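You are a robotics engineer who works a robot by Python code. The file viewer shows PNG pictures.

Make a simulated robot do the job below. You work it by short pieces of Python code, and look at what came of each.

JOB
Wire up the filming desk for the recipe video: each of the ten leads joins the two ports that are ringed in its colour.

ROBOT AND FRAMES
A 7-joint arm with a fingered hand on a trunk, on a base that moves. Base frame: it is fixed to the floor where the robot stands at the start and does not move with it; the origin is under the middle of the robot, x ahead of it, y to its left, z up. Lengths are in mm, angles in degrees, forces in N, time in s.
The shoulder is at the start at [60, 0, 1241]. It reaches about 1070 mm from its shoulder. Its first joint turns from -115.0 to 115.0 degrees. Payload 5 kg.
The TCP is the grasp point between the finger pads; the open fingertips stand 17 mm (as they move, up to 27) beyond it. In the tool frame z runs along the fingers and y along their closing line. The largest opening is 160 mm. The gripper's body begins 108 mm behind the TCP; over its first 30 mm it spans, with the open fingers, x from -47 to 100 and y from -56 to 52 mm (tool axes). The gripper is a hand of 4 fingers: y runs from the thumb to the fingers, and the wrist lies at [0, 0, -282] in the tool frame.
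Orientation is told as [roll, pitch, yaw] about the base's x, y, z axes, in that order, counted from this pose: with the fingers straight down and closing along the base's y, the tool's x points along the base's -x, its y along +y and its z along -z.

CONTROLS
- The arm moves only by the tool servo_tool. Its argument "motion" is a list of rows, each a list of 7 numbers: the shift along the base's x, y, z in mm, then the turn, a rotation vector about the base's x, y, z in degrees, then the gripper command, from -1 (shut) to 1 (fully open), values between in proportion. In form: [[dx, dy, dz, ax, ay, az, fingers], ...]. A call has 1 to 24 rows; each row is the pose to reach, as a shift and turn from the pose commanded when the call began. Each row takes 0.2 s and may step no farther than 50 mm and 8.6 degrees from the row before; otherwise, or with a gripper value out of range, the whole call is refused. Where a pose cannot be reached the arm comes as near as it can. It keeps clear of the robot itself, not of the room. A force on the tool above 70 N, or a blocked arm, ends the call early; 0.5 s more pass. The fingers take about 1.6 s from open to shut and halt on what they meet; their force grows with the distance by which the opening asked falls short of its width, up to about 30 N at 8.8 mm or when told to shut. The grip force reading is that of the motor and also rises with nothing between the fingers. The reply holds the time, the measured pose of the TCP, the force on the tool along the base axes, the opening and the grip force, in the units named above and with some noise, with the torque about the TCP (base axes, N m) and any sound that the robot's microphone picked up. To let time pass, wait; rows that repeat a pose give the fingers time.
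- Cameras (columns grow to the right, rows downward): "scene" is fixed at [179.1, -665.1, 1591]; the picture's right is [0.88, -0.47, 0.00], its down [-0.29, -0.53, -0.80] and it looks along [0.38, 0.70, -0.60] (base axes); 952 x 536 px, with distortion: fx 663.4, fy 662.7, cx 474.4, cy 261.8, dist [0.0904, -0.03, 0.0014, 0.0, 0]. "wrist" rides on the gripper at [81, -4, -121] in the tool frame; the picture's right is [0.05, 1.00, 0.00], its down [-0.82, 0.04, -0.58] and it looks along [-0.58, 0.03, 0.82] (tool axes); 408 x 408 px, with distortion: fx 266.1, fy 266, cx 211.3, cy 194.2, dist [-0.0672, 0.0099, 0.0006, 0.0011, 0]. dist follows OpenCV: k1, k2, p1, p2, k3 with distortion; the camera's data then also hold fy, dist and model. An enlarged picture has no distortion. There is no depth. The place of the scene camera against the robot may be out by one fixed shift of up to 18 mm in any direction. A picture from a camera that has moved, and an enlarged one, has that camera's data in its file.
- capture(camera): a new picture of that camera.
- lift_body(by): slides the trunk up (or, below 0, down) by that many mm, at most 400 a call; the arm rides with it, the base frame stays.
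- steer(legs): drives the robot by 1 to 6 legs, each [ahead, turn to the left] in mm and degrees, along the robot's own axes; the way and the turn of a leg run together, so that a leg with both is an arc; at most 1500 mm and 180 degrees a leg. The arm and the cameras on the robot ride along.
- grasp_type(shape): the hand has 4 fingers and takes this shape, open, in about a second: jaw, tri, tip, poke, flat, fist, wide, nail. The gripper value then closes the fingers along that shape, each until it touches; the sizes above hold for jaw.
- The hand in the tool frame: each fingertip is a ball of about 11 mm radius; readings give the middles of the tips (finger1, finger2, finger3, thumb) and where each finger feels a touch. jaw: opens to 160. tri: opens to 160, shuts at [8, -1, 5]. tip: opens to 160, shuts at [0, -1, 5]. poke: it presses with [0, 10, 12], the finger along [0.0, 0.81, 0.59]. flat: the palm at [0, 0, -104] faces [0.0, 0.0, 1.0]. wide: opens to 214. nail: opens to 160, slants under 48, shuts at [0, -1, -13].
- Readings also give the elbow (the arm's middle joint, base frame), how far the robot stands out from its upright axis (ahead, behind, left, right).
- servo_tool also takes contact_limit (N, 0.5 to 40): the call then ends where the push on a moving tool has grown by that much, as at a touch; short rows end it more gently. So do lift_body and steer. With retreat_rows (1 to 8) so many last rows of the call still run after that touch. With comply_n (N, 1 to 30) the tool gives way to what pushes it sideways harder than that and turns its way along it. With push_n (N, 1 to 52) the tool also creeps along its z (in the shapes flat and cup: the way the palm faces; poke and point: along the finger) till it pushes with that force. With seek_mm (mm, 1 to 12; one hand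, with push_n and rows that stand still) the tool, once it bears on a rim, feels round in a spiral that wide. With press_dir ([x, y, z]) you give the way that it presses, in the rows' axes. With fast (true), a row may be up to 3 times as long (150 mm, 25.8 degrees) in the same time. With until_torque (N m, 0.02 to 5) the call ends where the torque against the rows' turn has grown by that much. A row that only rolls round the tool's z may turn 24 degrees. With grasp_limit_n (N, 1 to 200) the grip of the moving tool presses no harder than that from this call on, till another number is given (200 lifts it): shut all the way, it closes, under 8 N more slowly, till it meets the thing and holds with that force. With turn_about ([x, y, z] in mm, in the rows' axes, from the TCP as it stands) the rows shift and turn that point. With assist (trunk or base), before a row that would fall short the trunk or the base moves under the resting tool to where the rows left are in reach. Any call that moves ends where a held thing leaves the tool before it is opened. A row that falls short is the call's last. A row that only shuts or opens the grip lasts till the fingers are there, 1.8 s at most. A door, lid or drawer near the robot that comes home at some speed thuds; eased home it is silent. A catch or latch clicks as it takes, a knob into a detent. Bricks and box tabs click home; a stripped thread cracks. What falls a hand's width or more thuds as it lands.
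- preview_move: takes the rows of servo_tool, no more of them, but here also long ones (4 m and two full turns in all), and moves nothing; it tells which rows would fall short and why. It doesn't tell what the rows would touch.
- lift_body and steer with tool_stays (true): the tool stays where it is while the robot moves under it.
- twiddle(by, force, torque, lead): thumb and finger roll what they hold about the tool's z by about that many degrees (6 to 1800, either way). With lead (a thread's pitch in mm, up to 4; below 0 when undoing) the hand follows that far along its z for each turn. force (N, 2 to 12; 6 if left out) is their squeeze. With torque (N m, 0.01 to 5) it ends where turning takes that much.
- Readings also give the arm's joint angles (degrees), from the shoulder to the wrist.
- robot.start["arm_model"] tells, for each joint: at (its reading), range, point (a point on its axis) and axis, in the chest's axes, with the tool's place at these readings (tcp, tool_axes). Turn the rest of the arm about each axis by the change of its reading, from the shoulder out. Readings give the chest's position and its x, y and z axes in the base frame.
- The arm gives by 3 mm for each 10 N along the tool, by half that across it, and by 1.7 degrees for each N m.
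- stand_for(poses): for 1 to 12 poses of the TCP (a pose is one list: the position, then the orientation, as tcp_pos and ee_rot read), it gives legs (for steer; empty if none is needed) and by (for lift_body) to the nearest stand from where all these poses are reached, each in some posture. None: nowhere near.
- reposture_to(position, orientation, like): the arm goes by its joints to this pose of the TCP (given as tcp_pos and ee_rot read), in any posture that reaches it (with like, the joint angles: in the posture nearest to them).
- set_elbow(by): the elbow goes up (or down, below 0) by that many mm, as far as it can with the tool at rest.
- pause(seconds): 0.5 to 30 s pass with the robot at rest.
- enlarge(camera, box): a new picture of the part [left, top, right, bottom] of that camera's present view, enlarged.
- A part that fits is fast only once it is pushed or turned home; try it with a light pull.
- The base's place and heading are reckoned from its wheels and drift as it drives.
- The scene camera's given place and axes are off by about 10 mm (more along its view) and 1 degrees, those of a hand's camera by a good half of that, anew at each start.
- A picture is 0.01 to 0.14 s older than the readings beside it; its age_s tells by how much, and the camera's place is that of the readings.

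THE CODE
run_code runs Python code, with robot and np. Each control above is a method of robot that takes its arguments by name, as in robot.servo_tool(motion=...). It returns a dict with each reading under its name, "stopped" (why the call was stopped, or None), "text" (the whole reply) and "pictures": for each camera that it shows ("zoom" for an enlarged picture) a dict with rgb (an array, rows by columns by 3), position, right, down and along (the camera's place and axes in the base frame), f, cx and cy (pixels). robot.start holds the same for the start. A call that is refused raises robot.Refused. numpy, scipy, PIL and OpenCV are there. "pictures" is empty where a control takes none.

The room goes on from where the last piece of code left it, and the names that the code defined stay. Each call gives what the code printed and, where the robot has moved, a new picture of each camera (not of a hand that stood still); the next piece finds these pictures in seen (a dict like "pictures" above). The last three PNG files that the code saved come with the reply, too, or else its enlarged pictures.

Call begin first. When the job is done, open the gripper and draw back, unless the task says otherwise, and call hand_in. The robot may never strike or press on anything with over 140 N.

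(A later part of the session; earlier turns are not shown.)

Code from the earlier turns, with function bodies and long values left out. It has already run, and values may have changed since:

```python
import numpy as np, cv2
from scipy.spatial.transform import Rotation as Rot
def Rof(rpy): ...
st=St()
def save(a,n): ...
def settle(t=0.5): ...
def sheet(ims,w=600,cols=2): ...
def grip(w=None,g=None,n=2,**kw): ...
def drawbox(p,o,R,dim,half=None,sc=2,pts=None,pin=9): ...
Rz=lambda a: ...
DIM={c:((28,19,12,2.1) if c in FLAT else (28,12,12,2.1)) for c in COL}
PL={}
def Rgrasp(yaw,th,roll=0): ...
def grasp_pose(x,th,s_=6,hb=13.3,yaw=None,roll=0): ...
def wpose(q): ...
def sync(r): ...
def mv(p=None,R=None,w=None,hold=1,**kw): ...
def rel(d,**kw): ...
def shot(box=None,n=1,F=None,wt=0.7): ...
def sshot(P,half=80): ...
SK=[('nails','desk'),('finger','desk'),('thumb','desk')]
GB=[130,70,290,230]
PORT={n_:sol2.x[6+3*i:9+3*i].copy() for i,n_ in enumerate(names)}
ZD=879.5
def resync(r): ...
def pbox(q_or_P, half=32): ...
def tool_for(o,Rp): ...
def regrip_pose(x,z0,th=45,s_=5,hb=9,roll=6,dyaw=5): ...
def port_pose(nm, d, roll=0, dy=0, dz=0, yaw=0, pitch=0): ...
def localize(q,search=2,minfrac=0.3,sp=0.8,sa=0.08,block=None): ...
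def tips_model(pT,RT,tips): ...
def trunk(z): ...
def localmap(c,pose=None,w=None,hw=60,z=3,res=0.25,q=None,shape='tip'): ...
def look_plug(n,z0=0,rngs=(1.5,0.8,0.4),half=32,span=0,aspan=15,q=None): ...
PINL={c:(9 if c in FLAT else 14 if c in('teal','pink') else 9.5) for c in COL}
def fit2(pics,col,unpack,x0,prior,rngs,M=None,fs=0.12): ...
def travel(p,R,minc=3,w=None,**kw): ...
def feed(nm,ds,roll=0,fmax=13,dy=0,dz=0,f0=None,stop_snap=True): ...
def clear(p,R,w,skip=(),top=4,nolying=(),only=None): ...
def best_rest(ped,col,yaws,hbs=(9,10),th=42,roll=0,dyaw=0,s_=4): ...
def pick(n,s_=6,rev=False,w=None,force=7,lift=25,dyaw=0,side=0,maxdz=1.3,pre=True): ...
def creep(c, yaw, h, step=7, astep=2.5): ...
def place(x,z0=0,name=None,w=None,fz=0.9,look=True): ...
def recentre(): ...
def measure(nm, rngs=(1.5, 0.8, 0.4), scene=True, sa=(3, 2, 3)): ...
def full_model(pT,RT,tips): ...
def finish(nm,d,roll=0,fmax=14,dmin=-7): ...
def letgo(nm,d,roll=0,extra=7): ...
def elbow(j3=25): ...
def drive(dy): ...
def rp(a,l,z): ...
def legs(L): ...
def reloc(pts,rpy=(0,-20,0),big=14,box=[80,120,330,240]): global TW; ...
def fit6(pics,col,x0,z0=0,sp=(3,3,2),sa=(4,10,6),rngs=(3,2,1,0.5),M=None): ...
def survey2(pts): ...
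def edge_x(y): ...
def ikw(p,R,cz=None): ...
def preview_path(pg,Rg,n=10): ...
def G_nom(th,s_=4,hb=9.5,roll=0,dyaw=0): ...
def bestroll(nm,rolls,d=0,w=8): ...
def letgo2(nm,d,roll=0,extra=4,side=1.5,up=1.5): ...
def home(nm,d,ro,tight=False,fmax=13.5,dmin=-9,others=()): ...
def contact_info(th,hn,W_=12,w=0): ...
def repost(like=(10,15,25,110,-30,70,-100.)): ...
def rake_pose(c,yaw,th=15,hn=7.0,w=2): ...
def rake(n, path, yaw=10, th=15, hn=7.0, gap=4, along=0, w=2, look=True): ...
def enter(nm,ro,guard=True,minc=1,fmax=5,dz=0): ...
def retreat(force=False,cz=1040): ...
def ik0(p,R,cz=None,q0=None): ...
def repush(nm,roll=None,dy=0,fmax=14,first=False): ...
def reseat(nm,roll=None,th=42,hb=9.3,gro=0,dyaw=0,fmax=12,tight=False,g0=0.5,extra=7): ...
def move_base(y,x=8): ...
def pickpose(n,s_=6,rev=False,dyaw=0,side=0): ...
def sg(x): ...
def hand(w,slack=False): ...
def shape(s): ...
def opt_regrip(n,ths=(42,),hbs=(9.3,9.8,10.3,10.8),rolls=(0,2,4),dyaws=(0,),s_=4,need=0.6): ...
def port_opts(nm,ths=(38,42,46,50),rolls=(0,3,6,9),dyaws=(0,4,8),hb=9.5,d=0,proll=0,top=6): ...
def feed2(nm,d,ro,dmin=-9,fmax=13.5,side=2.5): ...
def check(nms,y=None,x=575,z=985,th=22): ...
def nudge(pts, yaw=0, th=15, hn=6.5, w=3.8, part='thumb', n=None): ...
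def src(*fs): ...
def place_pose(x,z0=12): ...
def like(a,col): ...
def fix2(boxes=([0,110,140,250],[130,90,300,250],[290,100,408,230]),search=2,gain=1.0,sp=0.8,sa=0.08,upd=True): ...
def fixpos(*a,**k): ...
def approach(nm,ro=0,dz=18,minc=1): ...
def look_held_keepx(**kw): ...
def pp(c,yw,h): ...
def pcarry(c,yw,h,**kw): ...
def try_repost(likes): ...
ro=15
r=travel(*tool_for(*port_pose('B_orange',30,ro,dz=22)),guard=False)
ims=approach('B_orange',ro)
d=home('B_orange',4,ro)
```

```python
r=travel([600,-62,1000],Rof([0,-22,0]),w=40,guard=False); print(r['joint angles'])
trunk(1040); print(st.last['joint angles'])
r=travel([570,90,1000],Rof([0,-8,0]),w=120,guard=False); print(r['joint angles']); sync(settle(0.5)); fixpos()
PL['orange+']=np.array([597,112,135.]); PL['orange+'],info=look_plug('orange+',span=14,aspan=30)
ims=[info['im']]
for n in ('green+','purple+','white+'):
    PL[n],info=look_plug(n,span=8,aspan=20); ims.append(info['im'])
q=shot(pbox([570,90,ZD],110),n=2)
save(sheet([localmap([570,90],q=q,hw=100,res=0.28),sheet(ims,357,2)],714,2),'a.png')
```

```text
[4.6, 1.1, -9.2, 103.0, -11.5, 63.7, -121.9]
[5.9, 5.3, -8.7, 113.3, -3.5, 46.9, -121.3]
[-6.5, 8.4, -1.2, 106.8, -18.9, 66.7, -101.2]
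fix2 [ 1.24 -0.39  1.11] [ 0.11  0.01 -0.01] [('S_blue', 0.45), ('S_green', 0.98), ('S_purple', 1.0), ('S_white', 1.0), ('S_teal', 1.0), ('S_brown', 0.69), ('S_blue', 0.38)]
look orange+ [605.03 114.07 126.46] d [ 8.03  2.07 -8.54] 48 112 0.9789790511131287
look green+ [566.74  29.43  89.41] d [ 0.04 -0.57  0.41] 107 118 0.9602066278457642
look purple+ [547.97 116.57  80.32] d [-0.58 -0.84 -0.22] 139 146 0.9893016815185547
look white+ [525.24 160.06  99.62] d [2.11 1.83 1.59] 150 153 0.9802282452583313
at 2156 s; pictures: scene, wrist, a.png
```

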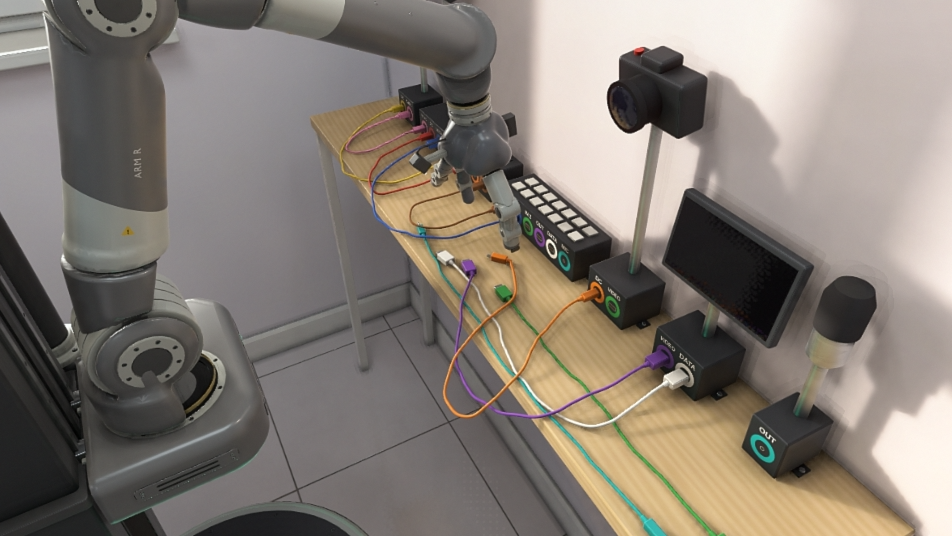

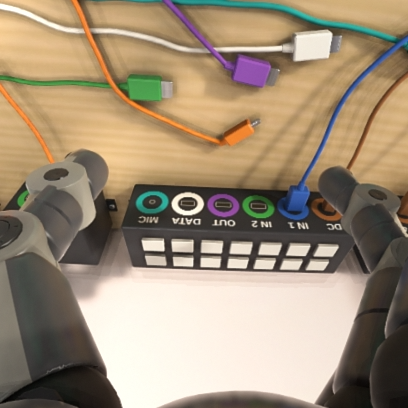

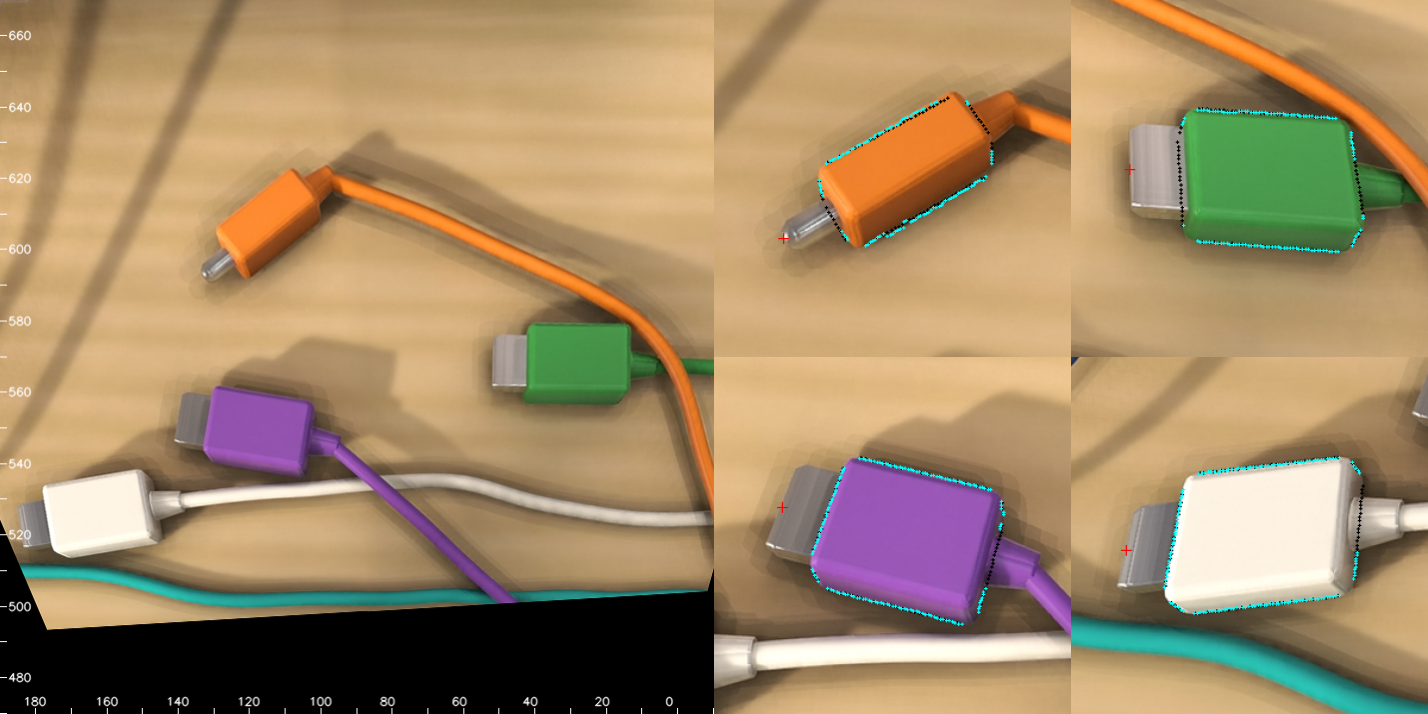

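```python
for dy_ in (0,-8,-16,-24):
    pg,Rg=pickpose('orange+',8,dyaw=dy_); print(dy_,clear(pg,Rg,24,SK,nolying=['orange+'],top=2),ik0(pg,Rg,1040,[40,45,73,99,-70,84,-168]))
st.col='orange'
out=port_opts('P_orange',ths=(38,42,46,50),rolls=(-6,-3,0,3,6),dyaws=(-4,0,4),hb=9.5,proll=0,top=5)
for pr in (-10,10,20): print(pr); out=port_opts('P_orange',ths=(42,),rolls=(0,4),dyaws=(0,),hb=9.5,proll=pr,top=2)
print(st.roll)
```

```text
0 [(6.7, 'thumb', 'S'), (13.6, 'thumb', 'keys')] ([45, 56, 82, 115, -89, 80, -168], np.float64(11.29))
-8 [(2.9, 'thumb', 'S'), (8.9, 'thumb', 'keys')] ([46, 58, 83, 110, -89, 85, -168], np.float64(7.72))
-16 [(-0.1, 'thumb', 'S'), (5.3, 'thumb', 'keys')] ([46, 59, 84, 105, -89, 90, -168], np.float64(4.2))
-24 [(-1.9, 'thumb', 'S'), (2.9, 'thumb', 'keys')] ([45, 59, 83, 100, -89, 95, -168], np.float64(0.55))
(38, 0, 4, [(-1.4, 'idleFs', 'P'), (-1.3, 'thumb', 'plug_P_brown')])
(42, 0, 4, [(-1.5, 'thumb', 'plug_P_brown'), (-0.9, 'finger', 'plug_P_red')])
(46, 0, 4, [(-1.7, 'thumb', 'plug_P_brown'), (-1.0, 'finger', 'plug_P_red')])
(50, 0, 4, [(-1.8, 'thumb', 'plug_P_brown'), (-1.0, 'finger', 'plug_P_red')])
(50, -3, 4, [(-1.9, 'finger', 'plug_P_red'), (-0.9, 'thumb', 'plug_P_brown')])
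-10
(42, 4, 0, [(-6.8, 'idleFs', 'P'), (-4.9, 'finger', 'plug_P_red')])
(42, 0, 0, [(-10.8, 'idleRs', 'desk'), (-6.8, 'idleFs', 'P')])
10
(42, 0, 0, [(-3.6, 'thumb', 'plug_P_brown'), (-2.3, 'thumb', 'boot_P_brown')])
(42, 4, 0, [(-4.2, 'thumb', 'boot_P_brown'), (-4.2, 'thumb', 'plug_P_brown')])
20
(42, 0, 0, [(-7.6, 'thumb', 'boot_P_brown'), (-4.9, 'thumb', 'plug_P_brown')])
(42, 4, 0, [(-9.8, 'thumb', 'boot_P_brown'), (-4.9, 'thumb', 'plug_P_brown')])
{'A_pink': 15, 'L_pink': 0, 'L_yellow': 2, 'P_yellow': 13, 'S_brown': 11, 'P_brown': 13, 'P_red': 14, 'A_red': 12, 'A_blue': 0, 'S_blue': 0, 'B_orange': 15}
at 2156 s; pictures: none, as the robot has not moved
```

```python
r=mv([590,112,985],Rgrasp(12,15,-2.3),w=14); settle(0.8); r=grip(3.8); st.w=3.8; settle(0.5)
ims=rake('orange+',[(606,112,10),(598,111,6),(592,110,3)],yaw=12,th=15,hn=6.3,gap=9,along=1,w=3.8)
PL['orange+']=np.array([593,111,92.])
r=travel([570,110,965],Rof([0,-8,0]),w=70); settle(0.5)
PL['orange+'],info=look_plug('orange+',span=14,aspan=30)
q=shot(pbox([585,105,ZD],70),n=2)
save(sheet(ims+[info['im'],localmap([585,105],pickpose('orange+',8),(20,9),q=q,hw=60,res=0.3)],380,5),'a.png')
```

```text
[(6.3, 'nails', 'desk'), (11.0, 'thumb', 'desk'), (11.1, 'finger', 'desk')]
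rake down w 2.5 gf 0.0 F [0.02, 0.09, -0.07] tips [-0.3, 11.9, 6.1] [0.8, -14.4, 3.4] [29.9, 124.1, -15.6] touch None 
rake 606 112 [0.18, -0.36, -0.17] None
rake 598 111 [-0.26, -0.12, 0.34] None
rake 592 110 [-0.3, -0.49, 0.24] None
look orange+ [596.89 108.08 130.8 ] d [ 3.89 -2.92 38.8 ] 64 108 0.7475086450576782
at 2169 s; pictures: scene, wrist, a.png
```

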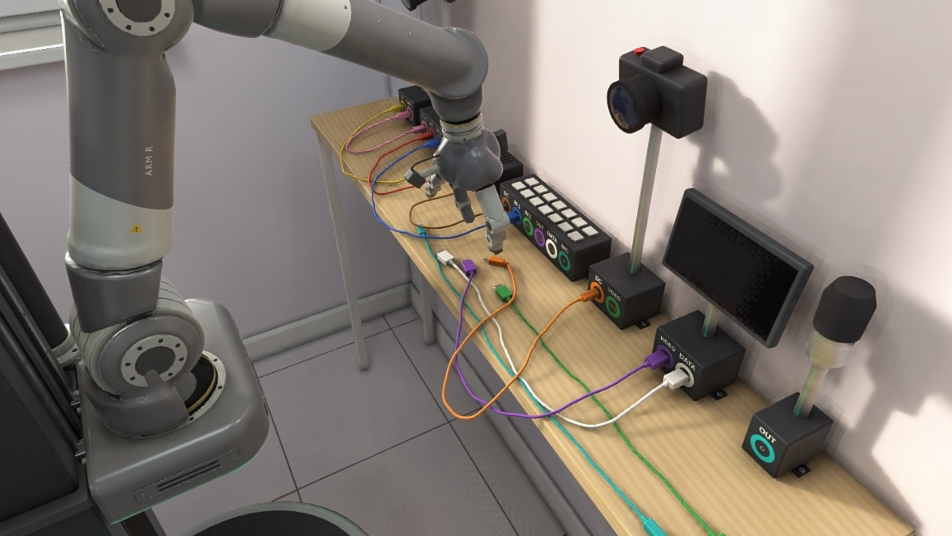

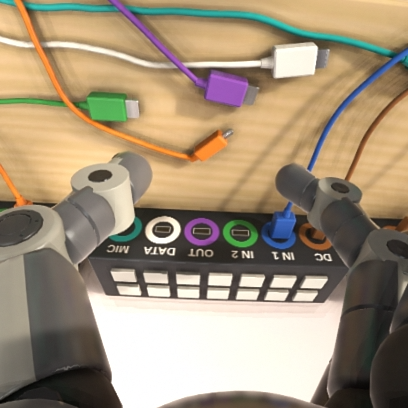

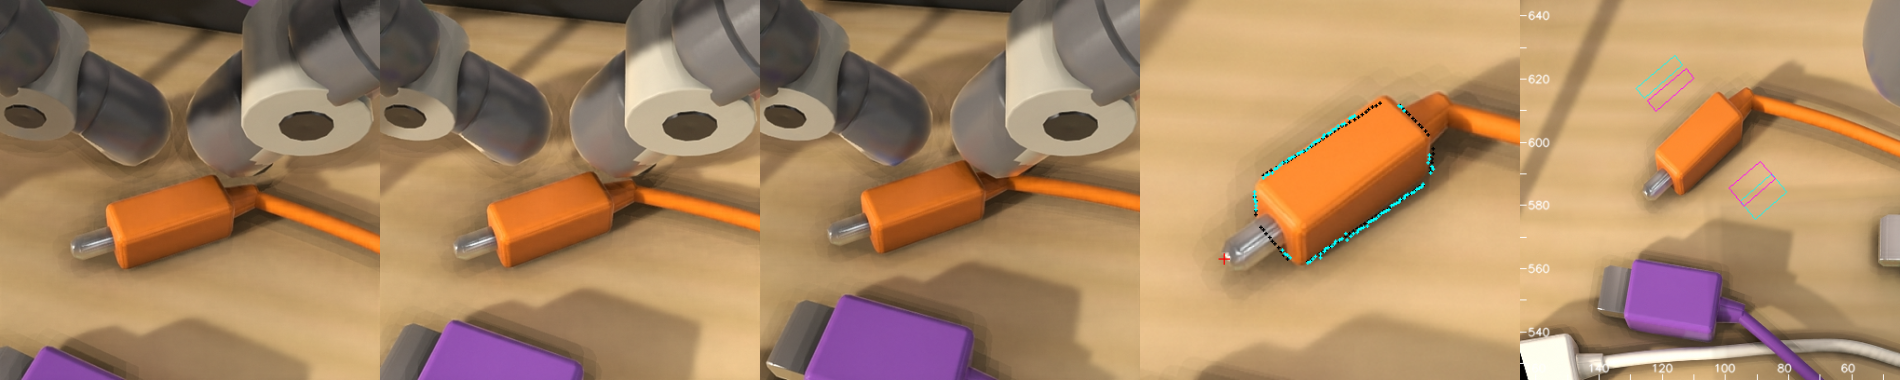

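```python
def pose6(n,z0=0,scene=True):
    x0=np.array(PL[n],float); col=n[:-1]; c=[x0[0],x0[1],ZD+6+z0]; q=shot(pbox(c,30)); pics=[q]
    if scene:
        z,e,ns=localize(sshot(np.array(c),45),search=2,minfrac=0.3,sp=0.8); pics.append(z); print('rings',len(ns))
    def un(e):
        R=Rz(x0[2]+e[3])@Rot.from_euler('xy',e[4:],degrees=True).as_matrix(); return np.array(c)+e[:3]+R@[14,0,0],R,DIM[col]
    e,info=fit2(pics,col,un,np.zeros(6),lambda e:0.3*e/[3,3,3,8,15,10],(2.5,1.5,0.8,0.4),tips_model(*wpose(q),q['tips']))
    print('pose6',e.round(1),info['inl'],info['tot'],info['sd'].round(1)); o,R,_=un(e)
    return e,[drawbox(d[0],o,R,DIM[col],sc=400,pts=d[2],half=int(30*d[0]['f']/np.linalg.norm(o-d[0]['position'])),pin=PINL[col]) for d in info['D']]
r=travel([565,135,985],Rof([0,-8,0]),w=120); settle(0.5); fixpos()
e,ims=pose6('orange+')
save(sheet(ims+[sshot(np.array([585,60,ZD]),60)['rgb']],520,3),'a.png')
pg,Rg=pickpose('orange+',8); print(ik0(pg,Rg,1040,[0,26,-20,98,-8,67,130]))
```

```text
fix2 [-0.99 -0.14  0.25] [-0.04  0.1   0.06] [('S_teal', 0.9), ('S_brown', 0.66), ('S_blue', 0.64), ('S_green', 1.0), ('S_purple', 1.0), ('S_white', 0.88)]
rings 0
pose6 [ 0.4  0.8 -0.4  2.8 -0.2  0.1] 224 228 [0.1 0.1 0.1 0.4 0.8 0.5]
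([-22, 25, -19, 101, -7, 64, 121], np.float64(0.0))
at 2171 s; pictures: scene, wrist, a.png
```

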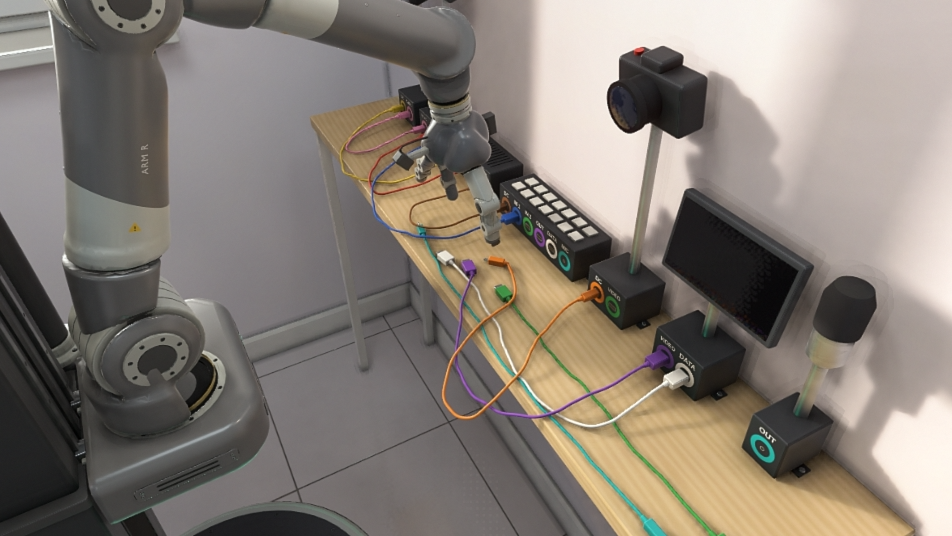

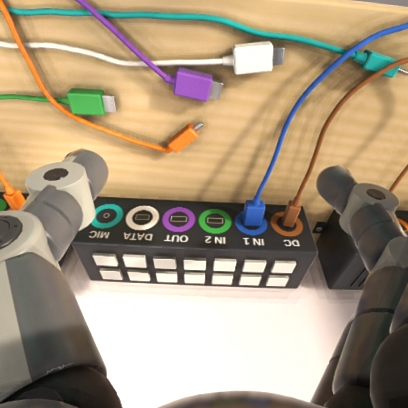

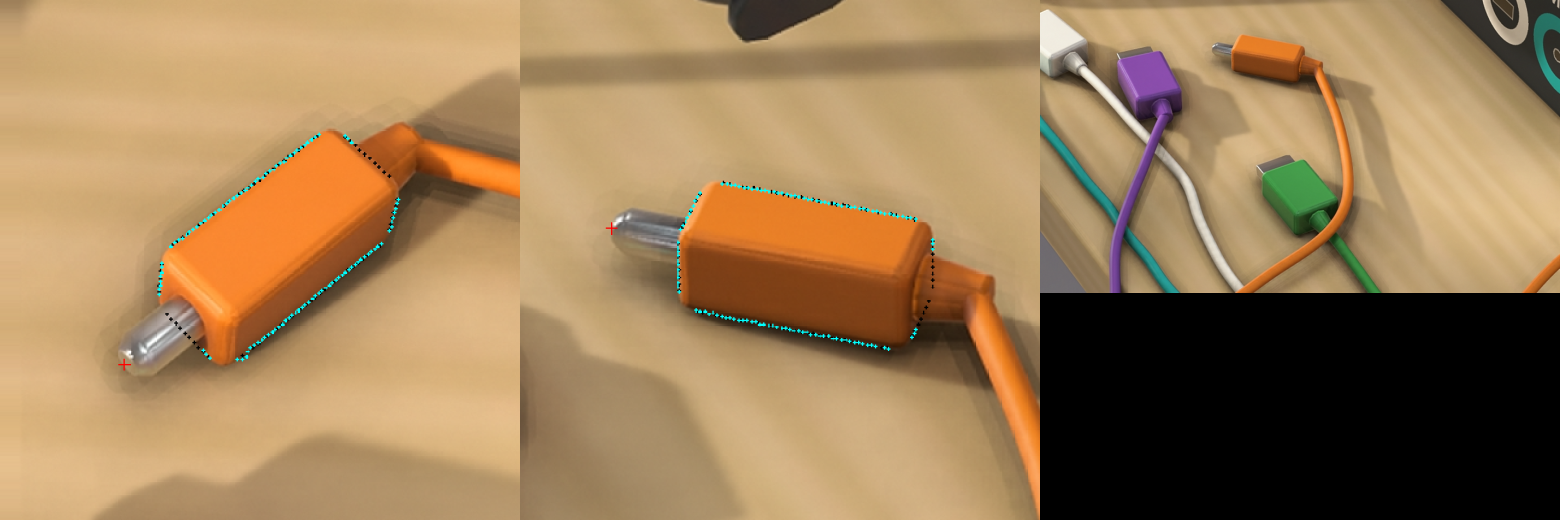

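```python
PL['orange+']=np.array([597.3,108.9,133.6])
for yaw in (95,85,75,65):
    x=np.array([548,116,yaw]); 
    print('place',yaw,ik0(*grasp_pose(x,0,8,hb=26),1040,[-22,25,-19,101,-7,64,160]))
for ped,xy in (('purple+',(548,116)),('green+',(566,30))):
  for yaw in (20,35,50,65,80):
    x=np.array([*xy,yaw]); print(ped,yaw,[ik0(*regrip_pose(x,12,42,4,9.5,4,0),cz,q0) for cz,q0 in ((950,[50,40,80,115,-20,50,-150]),(950,[10,5,0,120,-110,-50,-40]))])
```

```text
place 95 ([-23, 19, -19, 108, -10, 65, 159], np.float64(0.0))
place 85 ([-24, 19, -20, 108, -9, 65, 168], np.float64(0.0))
place 75 ([-43, 23, -43, 108, 0, 67, 168], np.float64(0.01))
place 65 ([-54, 29, -59, 109, 9, 71, 168], np.float64(0.01))
purple+ 20 [([94, 44, 111, 140, -81, 35, -49], np.float64(0.01)), ([2, -9, 0, 140, -112, -24, 24], np.float64(0.0))]
purple+ 35 [([100, 32, 105, 135, -15, 23, -121], np.float64(0.01)), ([10, -4, 0, 135, -107, -42, 12], np.float64(0.0))]
purple+ 50 [([94, 25, 92, 128, 10, 38, -168], np.float64(0.01)), ([14, 1, 0, 128, -107, -57, 6], np.float64(0.0))]
purple+ 65 [([84, 39, 87, 119, -11, 51, -168], np.float64(0.0)), ([16, 8, 0, 119, -109, -71, 2], np.float64(0.0))]
purple+ 80 [([76, 56, 90, 110, -36, 68, -168], np.float64(0.0)), ([15, 15, 0, 110, -111, -84, 0], np.float64(0.0))]
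green+ 20 [([108, 32, 105, 135, -29, 20, -102], np.float64(0.01)), ([17, -4, 0, 135, -108, -36, 15], np.float64(0.0))]
green+ 35 [([105, 21, 92, 129, 18, 35, -168], np.float64(0.01)), ([22, 1, 0, 129, -107, -52, 8], np.float64(0.0))]
green+ 50 [([94, 34, 85, 120, -4, 46, -168], np.float64(0.0)), ([25, 7, 0, 120, -109, -66, 4], np.float64(0.0))]
green+ 65 [([87, 50, 87, 111, -28, 62, -168], np.float64(0.0)), ([25, 14, 0, 111, -110, -80, 2], np.float64(0.0))]
green+ 80 [([77, 75, 100, 102, -62, 89, -168], np.float64(0.01)), ([24, 21, 0, 102, -111, -92, 0], np.float64(0.0))]
at 2171 s; pictures: none, as the robot has not moved
```

```python
out=best_rest('purple+','orange',[55,60,65,70],hbs=(9.5,10.3),roll=0,dyaw=0)
for o_ in out[:6]: print(np.round(o_[0],1),o_[1:5],o_[5].round(1),o_[6])
p=np.array([520,110,1030.]); r=travel(p,Rof([0,0,0]),w=22,guard=False)
pg,Rg=pickpose('orange+',8)
for yw in (-80,-160): r=mv(p,Rof([0,0,yw]))
r=mv(p,Rg); print(r['joint angles'])
r=travel(pg+[-12,0,45],Rg,guard=False); print(r['joint angles'])
ims=pick('orange+',s_=8,w=21,lift=22)
save(sheet(ims+[shot(GB)['rgb']],400,4),'a.png'); print(st.last['joint angles'],st.last['grip_width'],st.last.get('touch'))
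```

```text
2.7 (60, 10.3, -3, np.float64(-4.0)) [549.9 112.   60. ] (2.7, 'finger', 'purple+')
2.6 (55, 10.3, -3, np.float64(-4.0)) [549.5 111.8  55. ] (2.6, 'thumb', 'purple+')
2.4 (65, 10.3, -3, np.float64(-4.0)) [550.3 112.2  65. ] (2.4, 'finger', 'purple+')
2.3 (60, 10.3, -1.5, np.float64(-4.0)) [550.7 113.3  60. ] (2.3, 'thumb', 'purple+')
2.2 (65, 10.3, -1.5, np.float64(-4.0)) [551.  113.5  65. ] (2.2, 'finger', 'purple+')
2.1 (55, 10.3, -1.5, np.float64(-4.0)) [550.4 113.1  55. ] (2.1, 'thumb', 'purple+')
[-19.4, 5.9, -12.0, 105.3, -21.8, 81.7, 121.3]
[-19.0, 20.1, -15.4, 100.4, -13.4, 71.1, 119.2]
[(18.2, 'thumb', 'S'), (21.9, 'finger', 'green+pin')]
look orange+ [597.   107.32 133.71] d [-0.3  -1.58  0.11] 107 112 0.9228573441505432
down -0.1 w 20.2 gf 0.1 F [-0.03, -0.38, 1.78] tips [-0.1, 20.4, 6.7] [0.1, -23.4, 4.4] [29.8, 122.6, -13.1] touch [None, None, None, [-3.1, -26.0, 19.1]] 
shut w 8.2 gf 7.1 F [1.21, 0.41, 2.42] tips [0.2, 13.0, 6.6] [0.4, -16.8, 4.3] [30.1, 106.1, -1.1] touch [None, [0.0, 5.8, 6.1], None, [-1.0, -9.9, 9.9]] 
lifted w 8.1 7.5 [0.14, -0.58, -0.14]
held d [ 0.28 -0.54 -0.22] [ 1.23 -0.06 -0.36] 55 57 sd [0.1 0.8 2.1 2.5 0.6]
[-18.6, 23.0, -15.5, 100.0, -11.6, 67.7, 119.4] 8.1 [None, [0.1, 4.6, 6.3], None, [-0.4, -6.8, 6.9]]
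at 2189 s; pictures: scene, wrist, a.png
```

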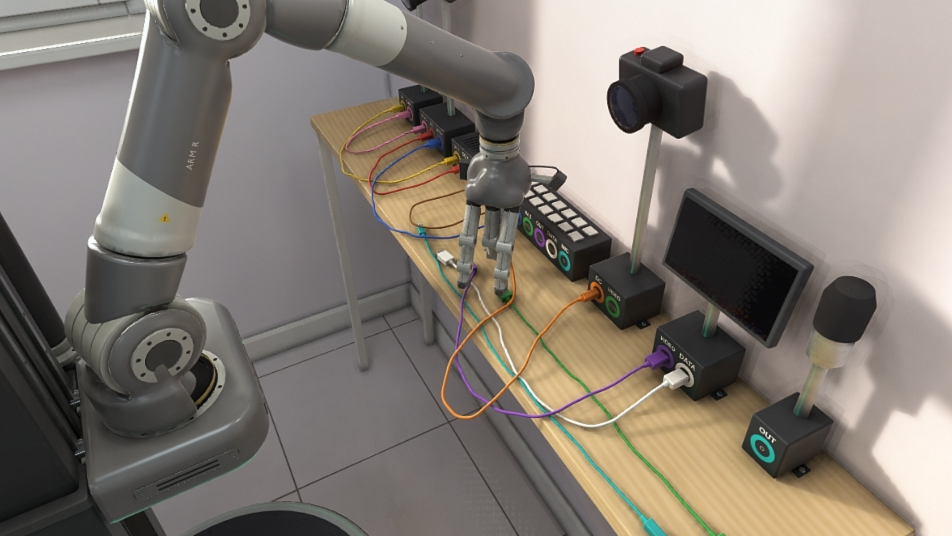

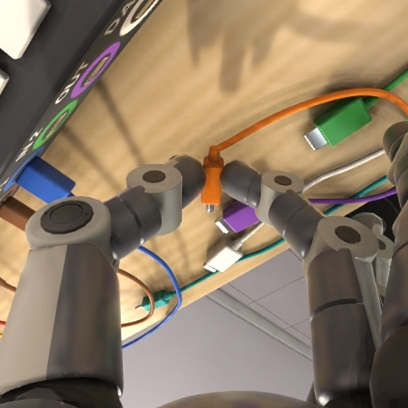

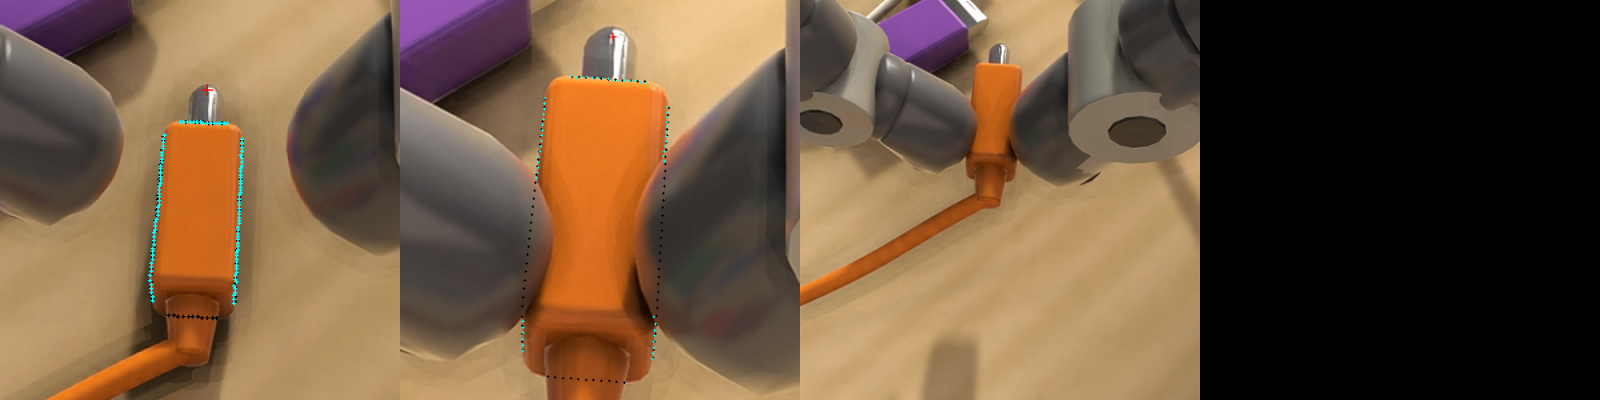

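```python
r=creep([588,112],115,62); r=creep([560,135],95,72); r=creep([545,135],86,66); print(r['joint angles'])
t=preview_path(*place_pose([549.5,114,64],30)); print(t)
save(sheet([sshot(np.array([560,50,ZD]),100)['rgb']],800,1),'a.png')
```

```text
creep [588, 112] w 8.1 6.8 [-0.2, -0.1, -0.7]
creep [560, 135] w 8.1 7.0 [1.1, -0.6, 0.3]
creep [545, 135] w 8.1 7.2 [0.6, -0.1, 0.2]
[-30.8, 14.1, -23.7, 107.1, -13.0, 70.7, 169.9]
every row is in reach
at 2195 s; pictures: scene, wrist, a.png
```

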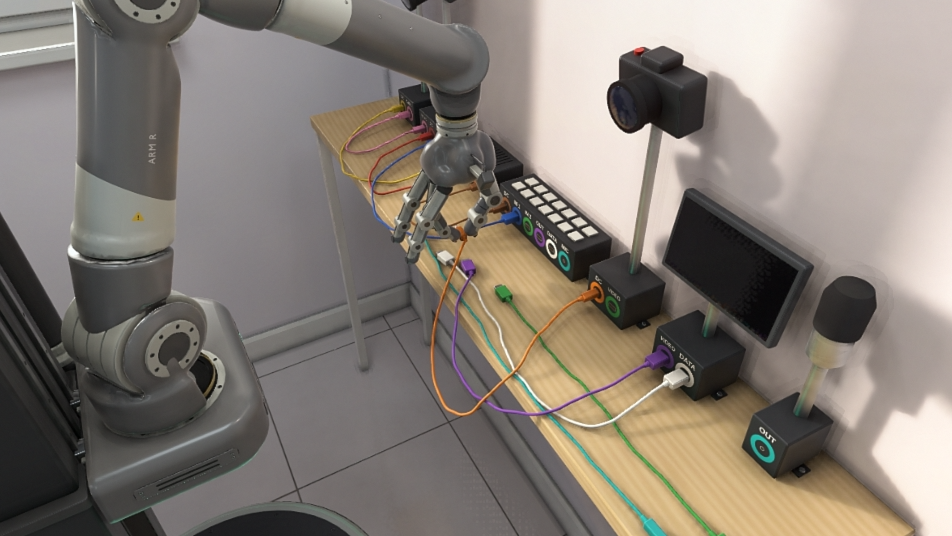

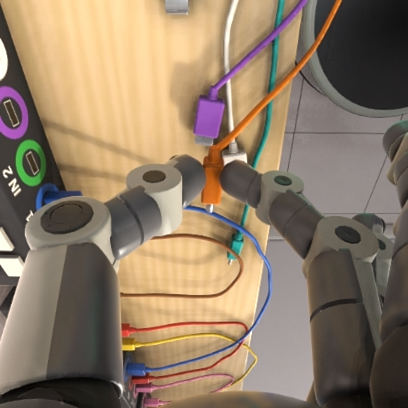

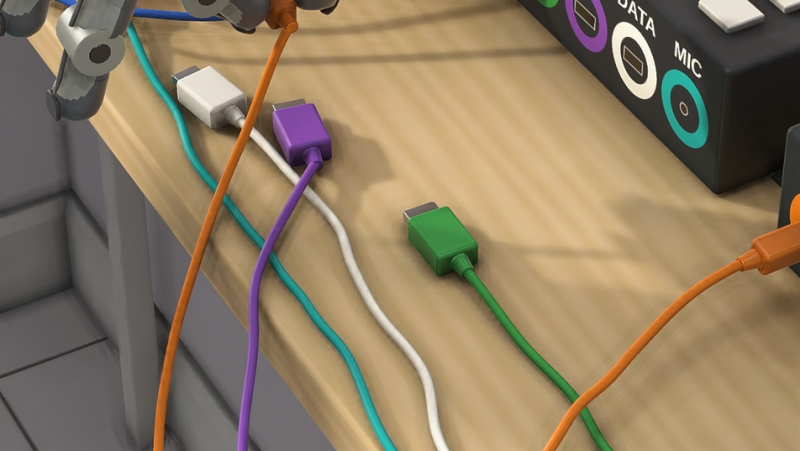

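```python
sync(settle(0.5)); PL['purple+'],info=look_plug('purple+',span=6,aspan=15)
out=best_rest('purple+','orange',[50,55,60],hbs=(10.3,),roll=0,dyaw=0)
for o_ in out[:5]: print(np.round(o_[0],1),o_[1:5],o_[5].round(1),o_[6])
for yaw in (60,55,50): print(yaw,preview_path(*place_pose([548,113,yaw],14)))
save(info['im'],'a.png')
```

```text
look purple+ [548.04 117.76  79.24] d [ 0.07  1.18 -1.08] 142 142 0.966769814491272
2.7 (50, 10.3, -3, np.float64(-4.0)) [549.2 112.9  50. ] (2.7, 'thumb', 'purple+')
2.7 (60, 10.3, -3, np.float64(-4.0)) [550.  113.2  60. ] (2.7, 'finger', 'purple+')
2.6 (55, 10.3, -3, np.float64(-4.0)) [549.6 113.   55. ] (2.6, 'thumb', 'purple+')
2.3 (60, 10.3, -1.5, np.float64(-4.0)) [550.8 114.5  60. ] (2.3, 'thumb', 'purple+')
2.2 (55, 10.3, -1.5, np.float64(-4.0)) [550.5 114.2  55. ] (2.2, 'thumb', 'purple+')
60 every row is in reach
55 every row is in reach
50 every row is in reach
at 2195 s; pictures: scene, wrist, a.png
```

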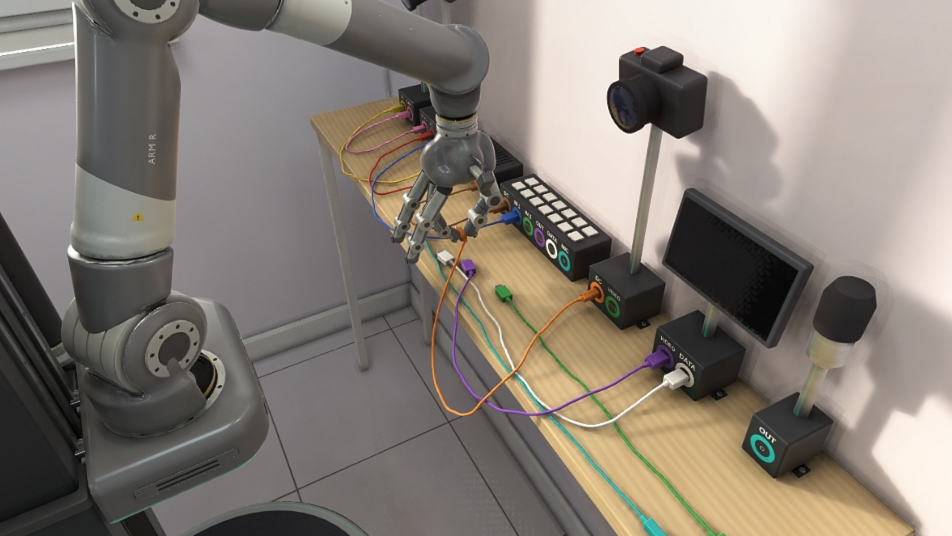

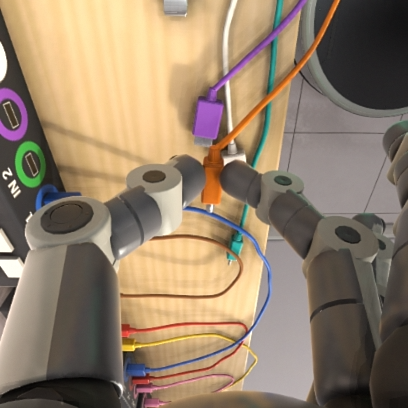

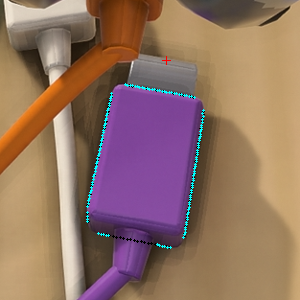

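```python
x=np.array([550.1,113.8,55])
r=creep([548,122],70,50,astep=2); r=creep(x[:2],x[2],34,astep=2); print(r['joint angles']); sync(settle(0.5)); sync(settle(0.5))
PL['purple+'],info=look_plug('purple+',span=0) if False else (PL['purple+'],None)
fixpos()
ims=place(x,12,name='orange+')
save(sheet(ims+[shot(GB)['rgb'],sshot([550,114,ZD+15],40)['rgb']],400,4),'a.png'); print(PL['orange+'])
```

```text
creep [548, 122] w 8.1 6.8 [0.4, 0.1, -0.4]
creep [550.1 113.8] w 8.1 6.5 [-0.1, -0.2, -0.2]
[-63.8, 33.0, -71.6, 109.7, 14.2, 74.7, 173.2]
fix2 [0.18 0.38 0.72] [-0.   -0.19 -0.1 ] [('S_white', 0.6)]
held d [-0.32  0.06  0.15] [ 0.17 -0.25  0.25] 54 56 sd [0.1 0.8 1.7 2.4 0.5]
set down at -0.3 [-0.61, 0.01, 2.63]
look orange+ [549.4  115.94  38.17] d [ -0.7    2.14 -16.83] 60 105 0.9009193778038025
[549.4  115.94  38.17]
at 2208 s; pictures: scene, wrist, a.png
```

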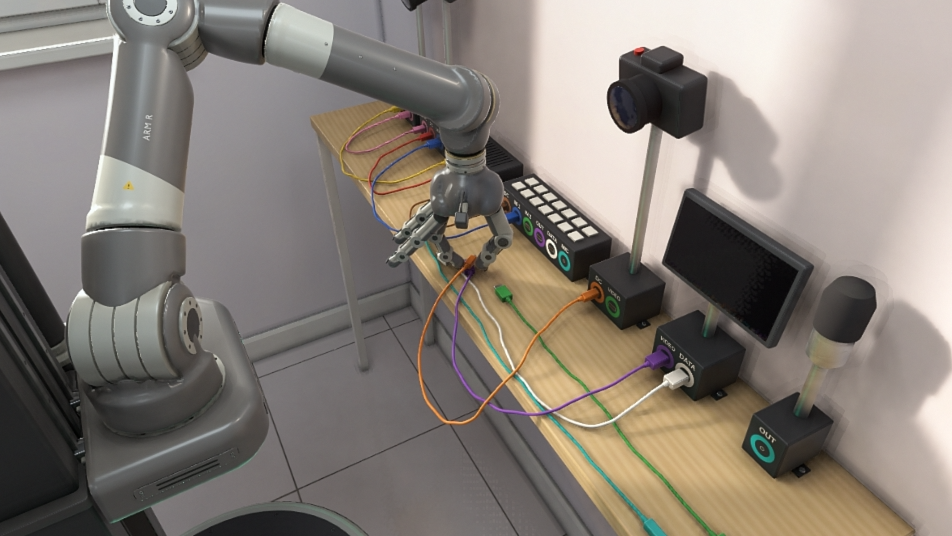

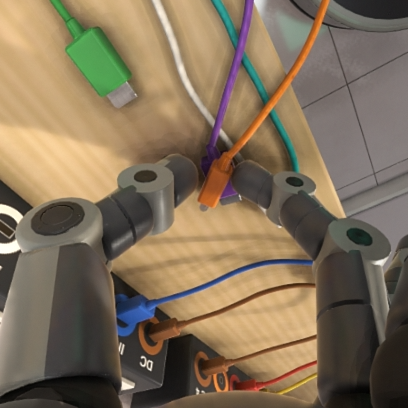

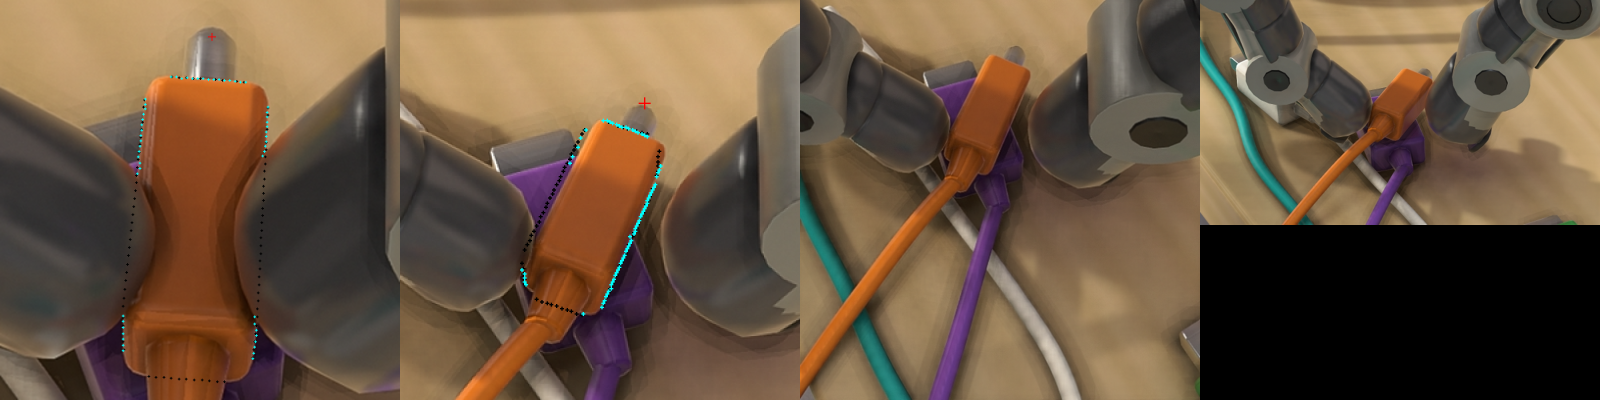

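```python
ims=[]
for w in (24,32):
    r=grip(w); st.w=w; settle(1.0); ims.append(shot(GB)['rgb'])
PL['orange+'],info=look_plug('orange+',12,span=5,aspan=25)
save(sheet(ims+[info['im'],sshot([550,114,ZD+15],40)['rgb']],400,4),'a.png')
```

```text
look orange+ [549.8  116.68  25.48] d [  0.41   0.74 -12.69] 72 114 0.9584413766860962
at 2212 s; pictures: scene, wrist, a.png
```

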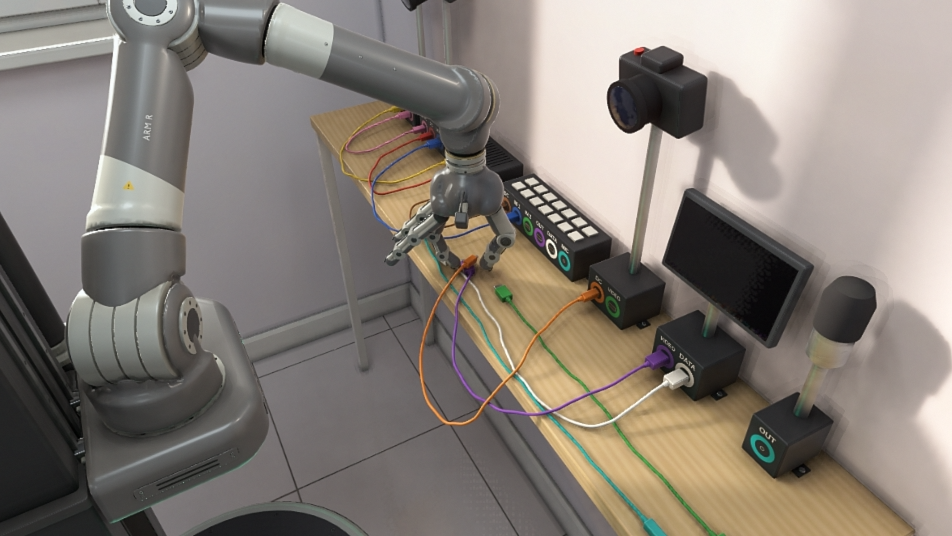

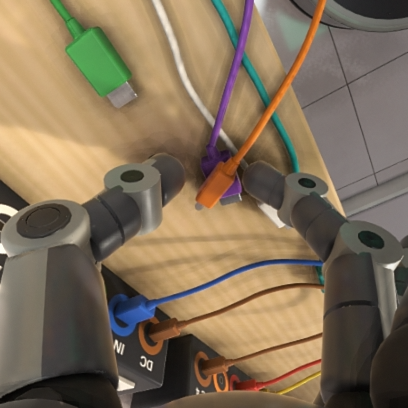

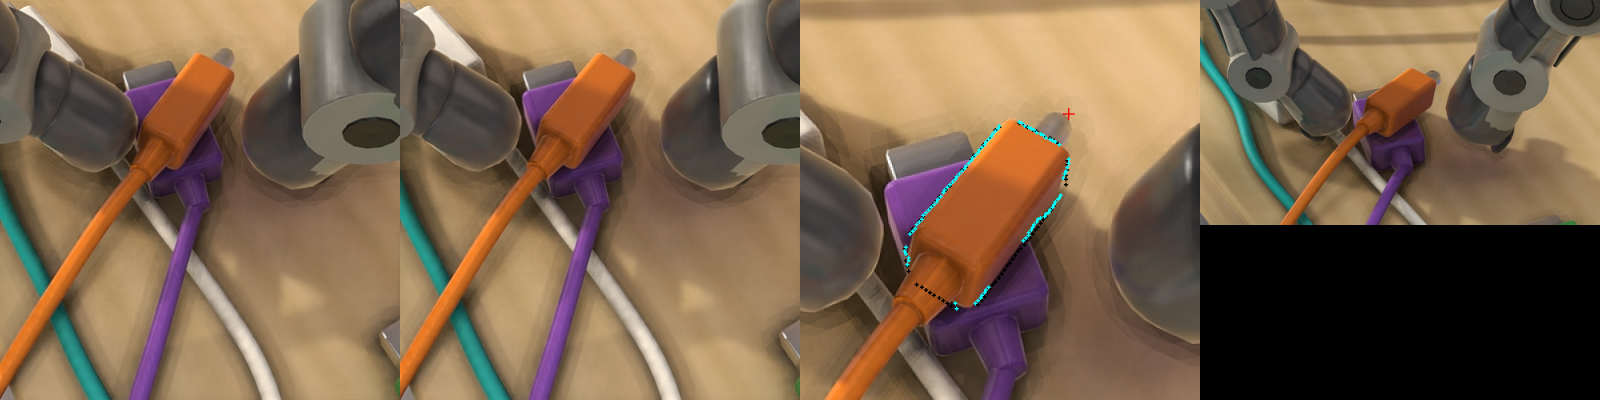

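```python
r=rel([0,0,40],step=8); p=np.array([520,110,1030.]); r=mv(p,Rof([0,0,70])); print(r['joint angles'])
for yw in (150,-130,-50,0): r=mv(p,Rof([0,0,yw]))
print(r['joint angles'])
r=travel([545,110,975],Rof([0,-8,10]),w=90,guard=False); sync(settle(0.5)); fixpos()
e,ims=pose6('orange+',12); PL['orange+']=PL['orange+']+[e[0],e[1],e[3]]
PL['purple+'],info=look_plug('purple+',span=3,aspan=6)
kw=opt_regrip('orange+',rolls=(0,2,4,6),hbs=(9.5,10,10.5),dyaws=(0,4))
for cz in (950,1000): print(ik0(*regrip_pose(PL['orange+'],12,**kw),cz))
save(sheet(ims+[info['im']],400,4),'a.png')
```

```text
[-76.5, 37.7, -94.7, 105.4, 8.8, 97.1, 145.2]
[-46.0, 7.6, -41.0, 105.5, -18.0, 81.7, -108.8]
fix2 [ 1.21 -0.98  0.97] [-0.07  0.1  -0.25] [('S_teal', 0.43), ('S_brown', 0.44), ('S_blue', 0.51), ('S_green', 0.98), ('S_purple', 1.0), ('S_white', 0.93)]
rings 0
pose6 [ 0.1 -0.8  1.2  3.8  7.7  9.3] 210 214 [0.1 0.1 0.1 0.2 0.6 0.4]
look purple+ [546.47 118.43  77.68] d [-1.57  0.68 -1.55] 82 143 0.5497901439666748
{'th': 42, 's_': 4, 'hb': 9.5, 'roll': 2, 'dyaw': 4} (-0.1, 'thumb', 'purple+')
{'th': 42, 's_': 4, 'hb': 10, 'roll': 2, 'dyaw': 4} (0.3, 'nails', 'purple+')
{'th': 42, 's_': 4, 'hb': 10.5, 'roll': 2, 'dyaw': 4} (0.6, 'nails', 'purple+')
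([-56, -13, -60, 136, 36, 27, -168], np.float64(0.03))
([-80, -14, -81, 138, 38, 18, -168], np.float64(1.91))
at 2226 s; pictures: scene, wrist, a.png
```

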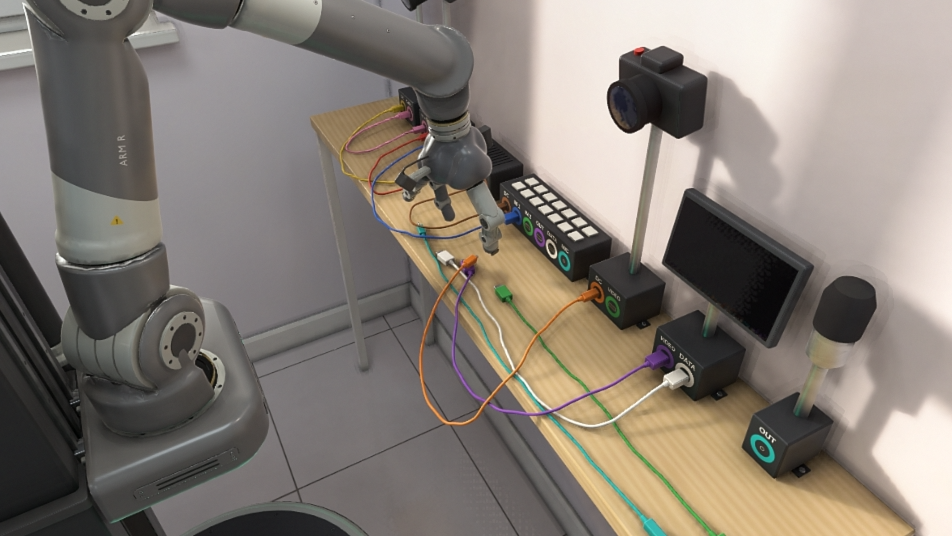

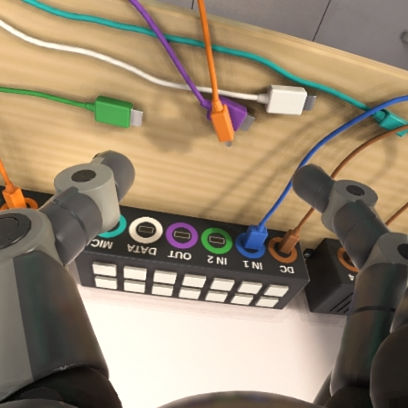

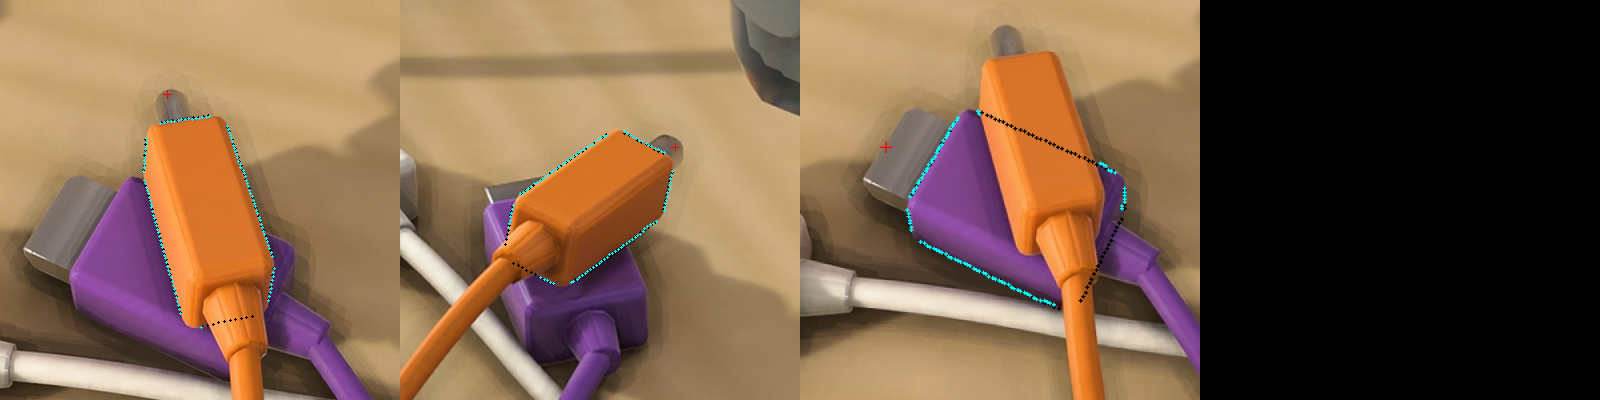

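```python
x0=PL['orange+']; Rp6=Rz(x0[2])@Rot.from_euler('xy',e[4:],degrees=True).as_matrix(); c6=np.array([x0[0],x0[1],ZD+18+e[2]]); o6=c6+Rp6@[14,0,0]
st.col='orange'; st.slack=True
for th in (42,46):
  for hb in (9,9.5):
    for ro_,dy_ in ((-3,4),(0,4),(0,0)):
        st.G=G_nom(th,4,hb,ro_,dy_); pg,Rg=tool_for(o6,Rp6)
        print(th,hb,ro_,dy_,min(clear(pg,Rg,w,nolying=['orange+'],top=1)[0] for w in (8,15,21)),ik0(pg,Rg,950,[60,20,60,120,0,40,-150]))
st.slack=False
```

```text
42 9 -3 4 (1.1, 'thumb', 'purple+') ([36, -3, 28, 128, 32, 46, -168], np.float64(0.1))
42 9 0 4 (0.5, 'thumb', 'purple+') ([32, -2, 24, 127, 32, 48, -168], np.float64(0.18))
42 9 0 0 (1.0, 'thumb', 'purple+') ([66, -6, 57, 129, 37, 49, -168], np.float64(0.0))
42 9.5 -3 4 (1.5, 'thumb', 'purple+') ([36, -3, 29, 128, 32, 46, -168], np.float64(0.1))
42 9.5 0 4 (0.9, 'thumb', 'purple+') ([33, -2, 24, 127, 32, 48, -168], np.float64(0.18))
42 9.5 0 0 (1.4, 'thumb', 'purple+') ([67, -6, 57, 129, 37, 49, -168], np.float64(0.0))
46 9 -3 4 (1.1, 'thumb', 'purple+') ([98, 29, 105, 131, -20, 29, -115], np.float64(0.02))
46 9 0 4 (0.4, 'thumb', 'purple+') ([99, 26, 103, 131, -6, 30, -126], np.float64(0.03))
46 9 0 0 (1.0, 'thumb', 'purple+') ([16, -4, 8, 132, 39, 41, -168], np.float64(0.16))
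46 9.5 -3 4 (1.5, 'thumb', 'purple+') ([98, 30, 105, 131, -20, 29, -114], np.float64(0.02))
46 9.5 0 4 (0.8, 'thumb', 'purple+') ([99, 26, 103, 131, -7, 30, -126], np.float64(0.03))
46 9.5 0 0 (1.4, 'thumb', 'purple+') ([16, -4, 9, 132, 39, 41, -168], np.float64(0.15))
at 2226 s; pictures: none, as the robot has not moved
```

```python
st.G=G_nom(42,4,9.5,-2,3); pg,Rg=tool_for(o6,Rp6)
r=travel([480,110,1130],Rof([0,-5,0]),w=21,guard=False)
r=try_repost([(70,25,70,100,-45,85,-80),(55,20,55,100,-40,85,-85)])
sync(settle(0.5))
r=travel([530,100,1010],Rgrasp(20,15,3),guard=False); print(r['joint angles']); trunk(960); print(st.last['joint angles'])
print(preview_path(pg+[0,0,40],Rg))
save(shot(GB)['rgb'],'a.png')
```

```text
ok [63, -14, 61, 103, -14, 94, -121] None [56.3, -12.1, 57.0, 103.7, -17.6, 93.2, -118.0]
[50.1, -1.0, 50.9, 117.5, -3.1, 59.4, -129.7]
[51.7, -5.3, 49.9, 109.4, -4.8, 74.0, -136.2]
every row is in reach
at 2238 s; pictures: scene, wrist, a.png
```

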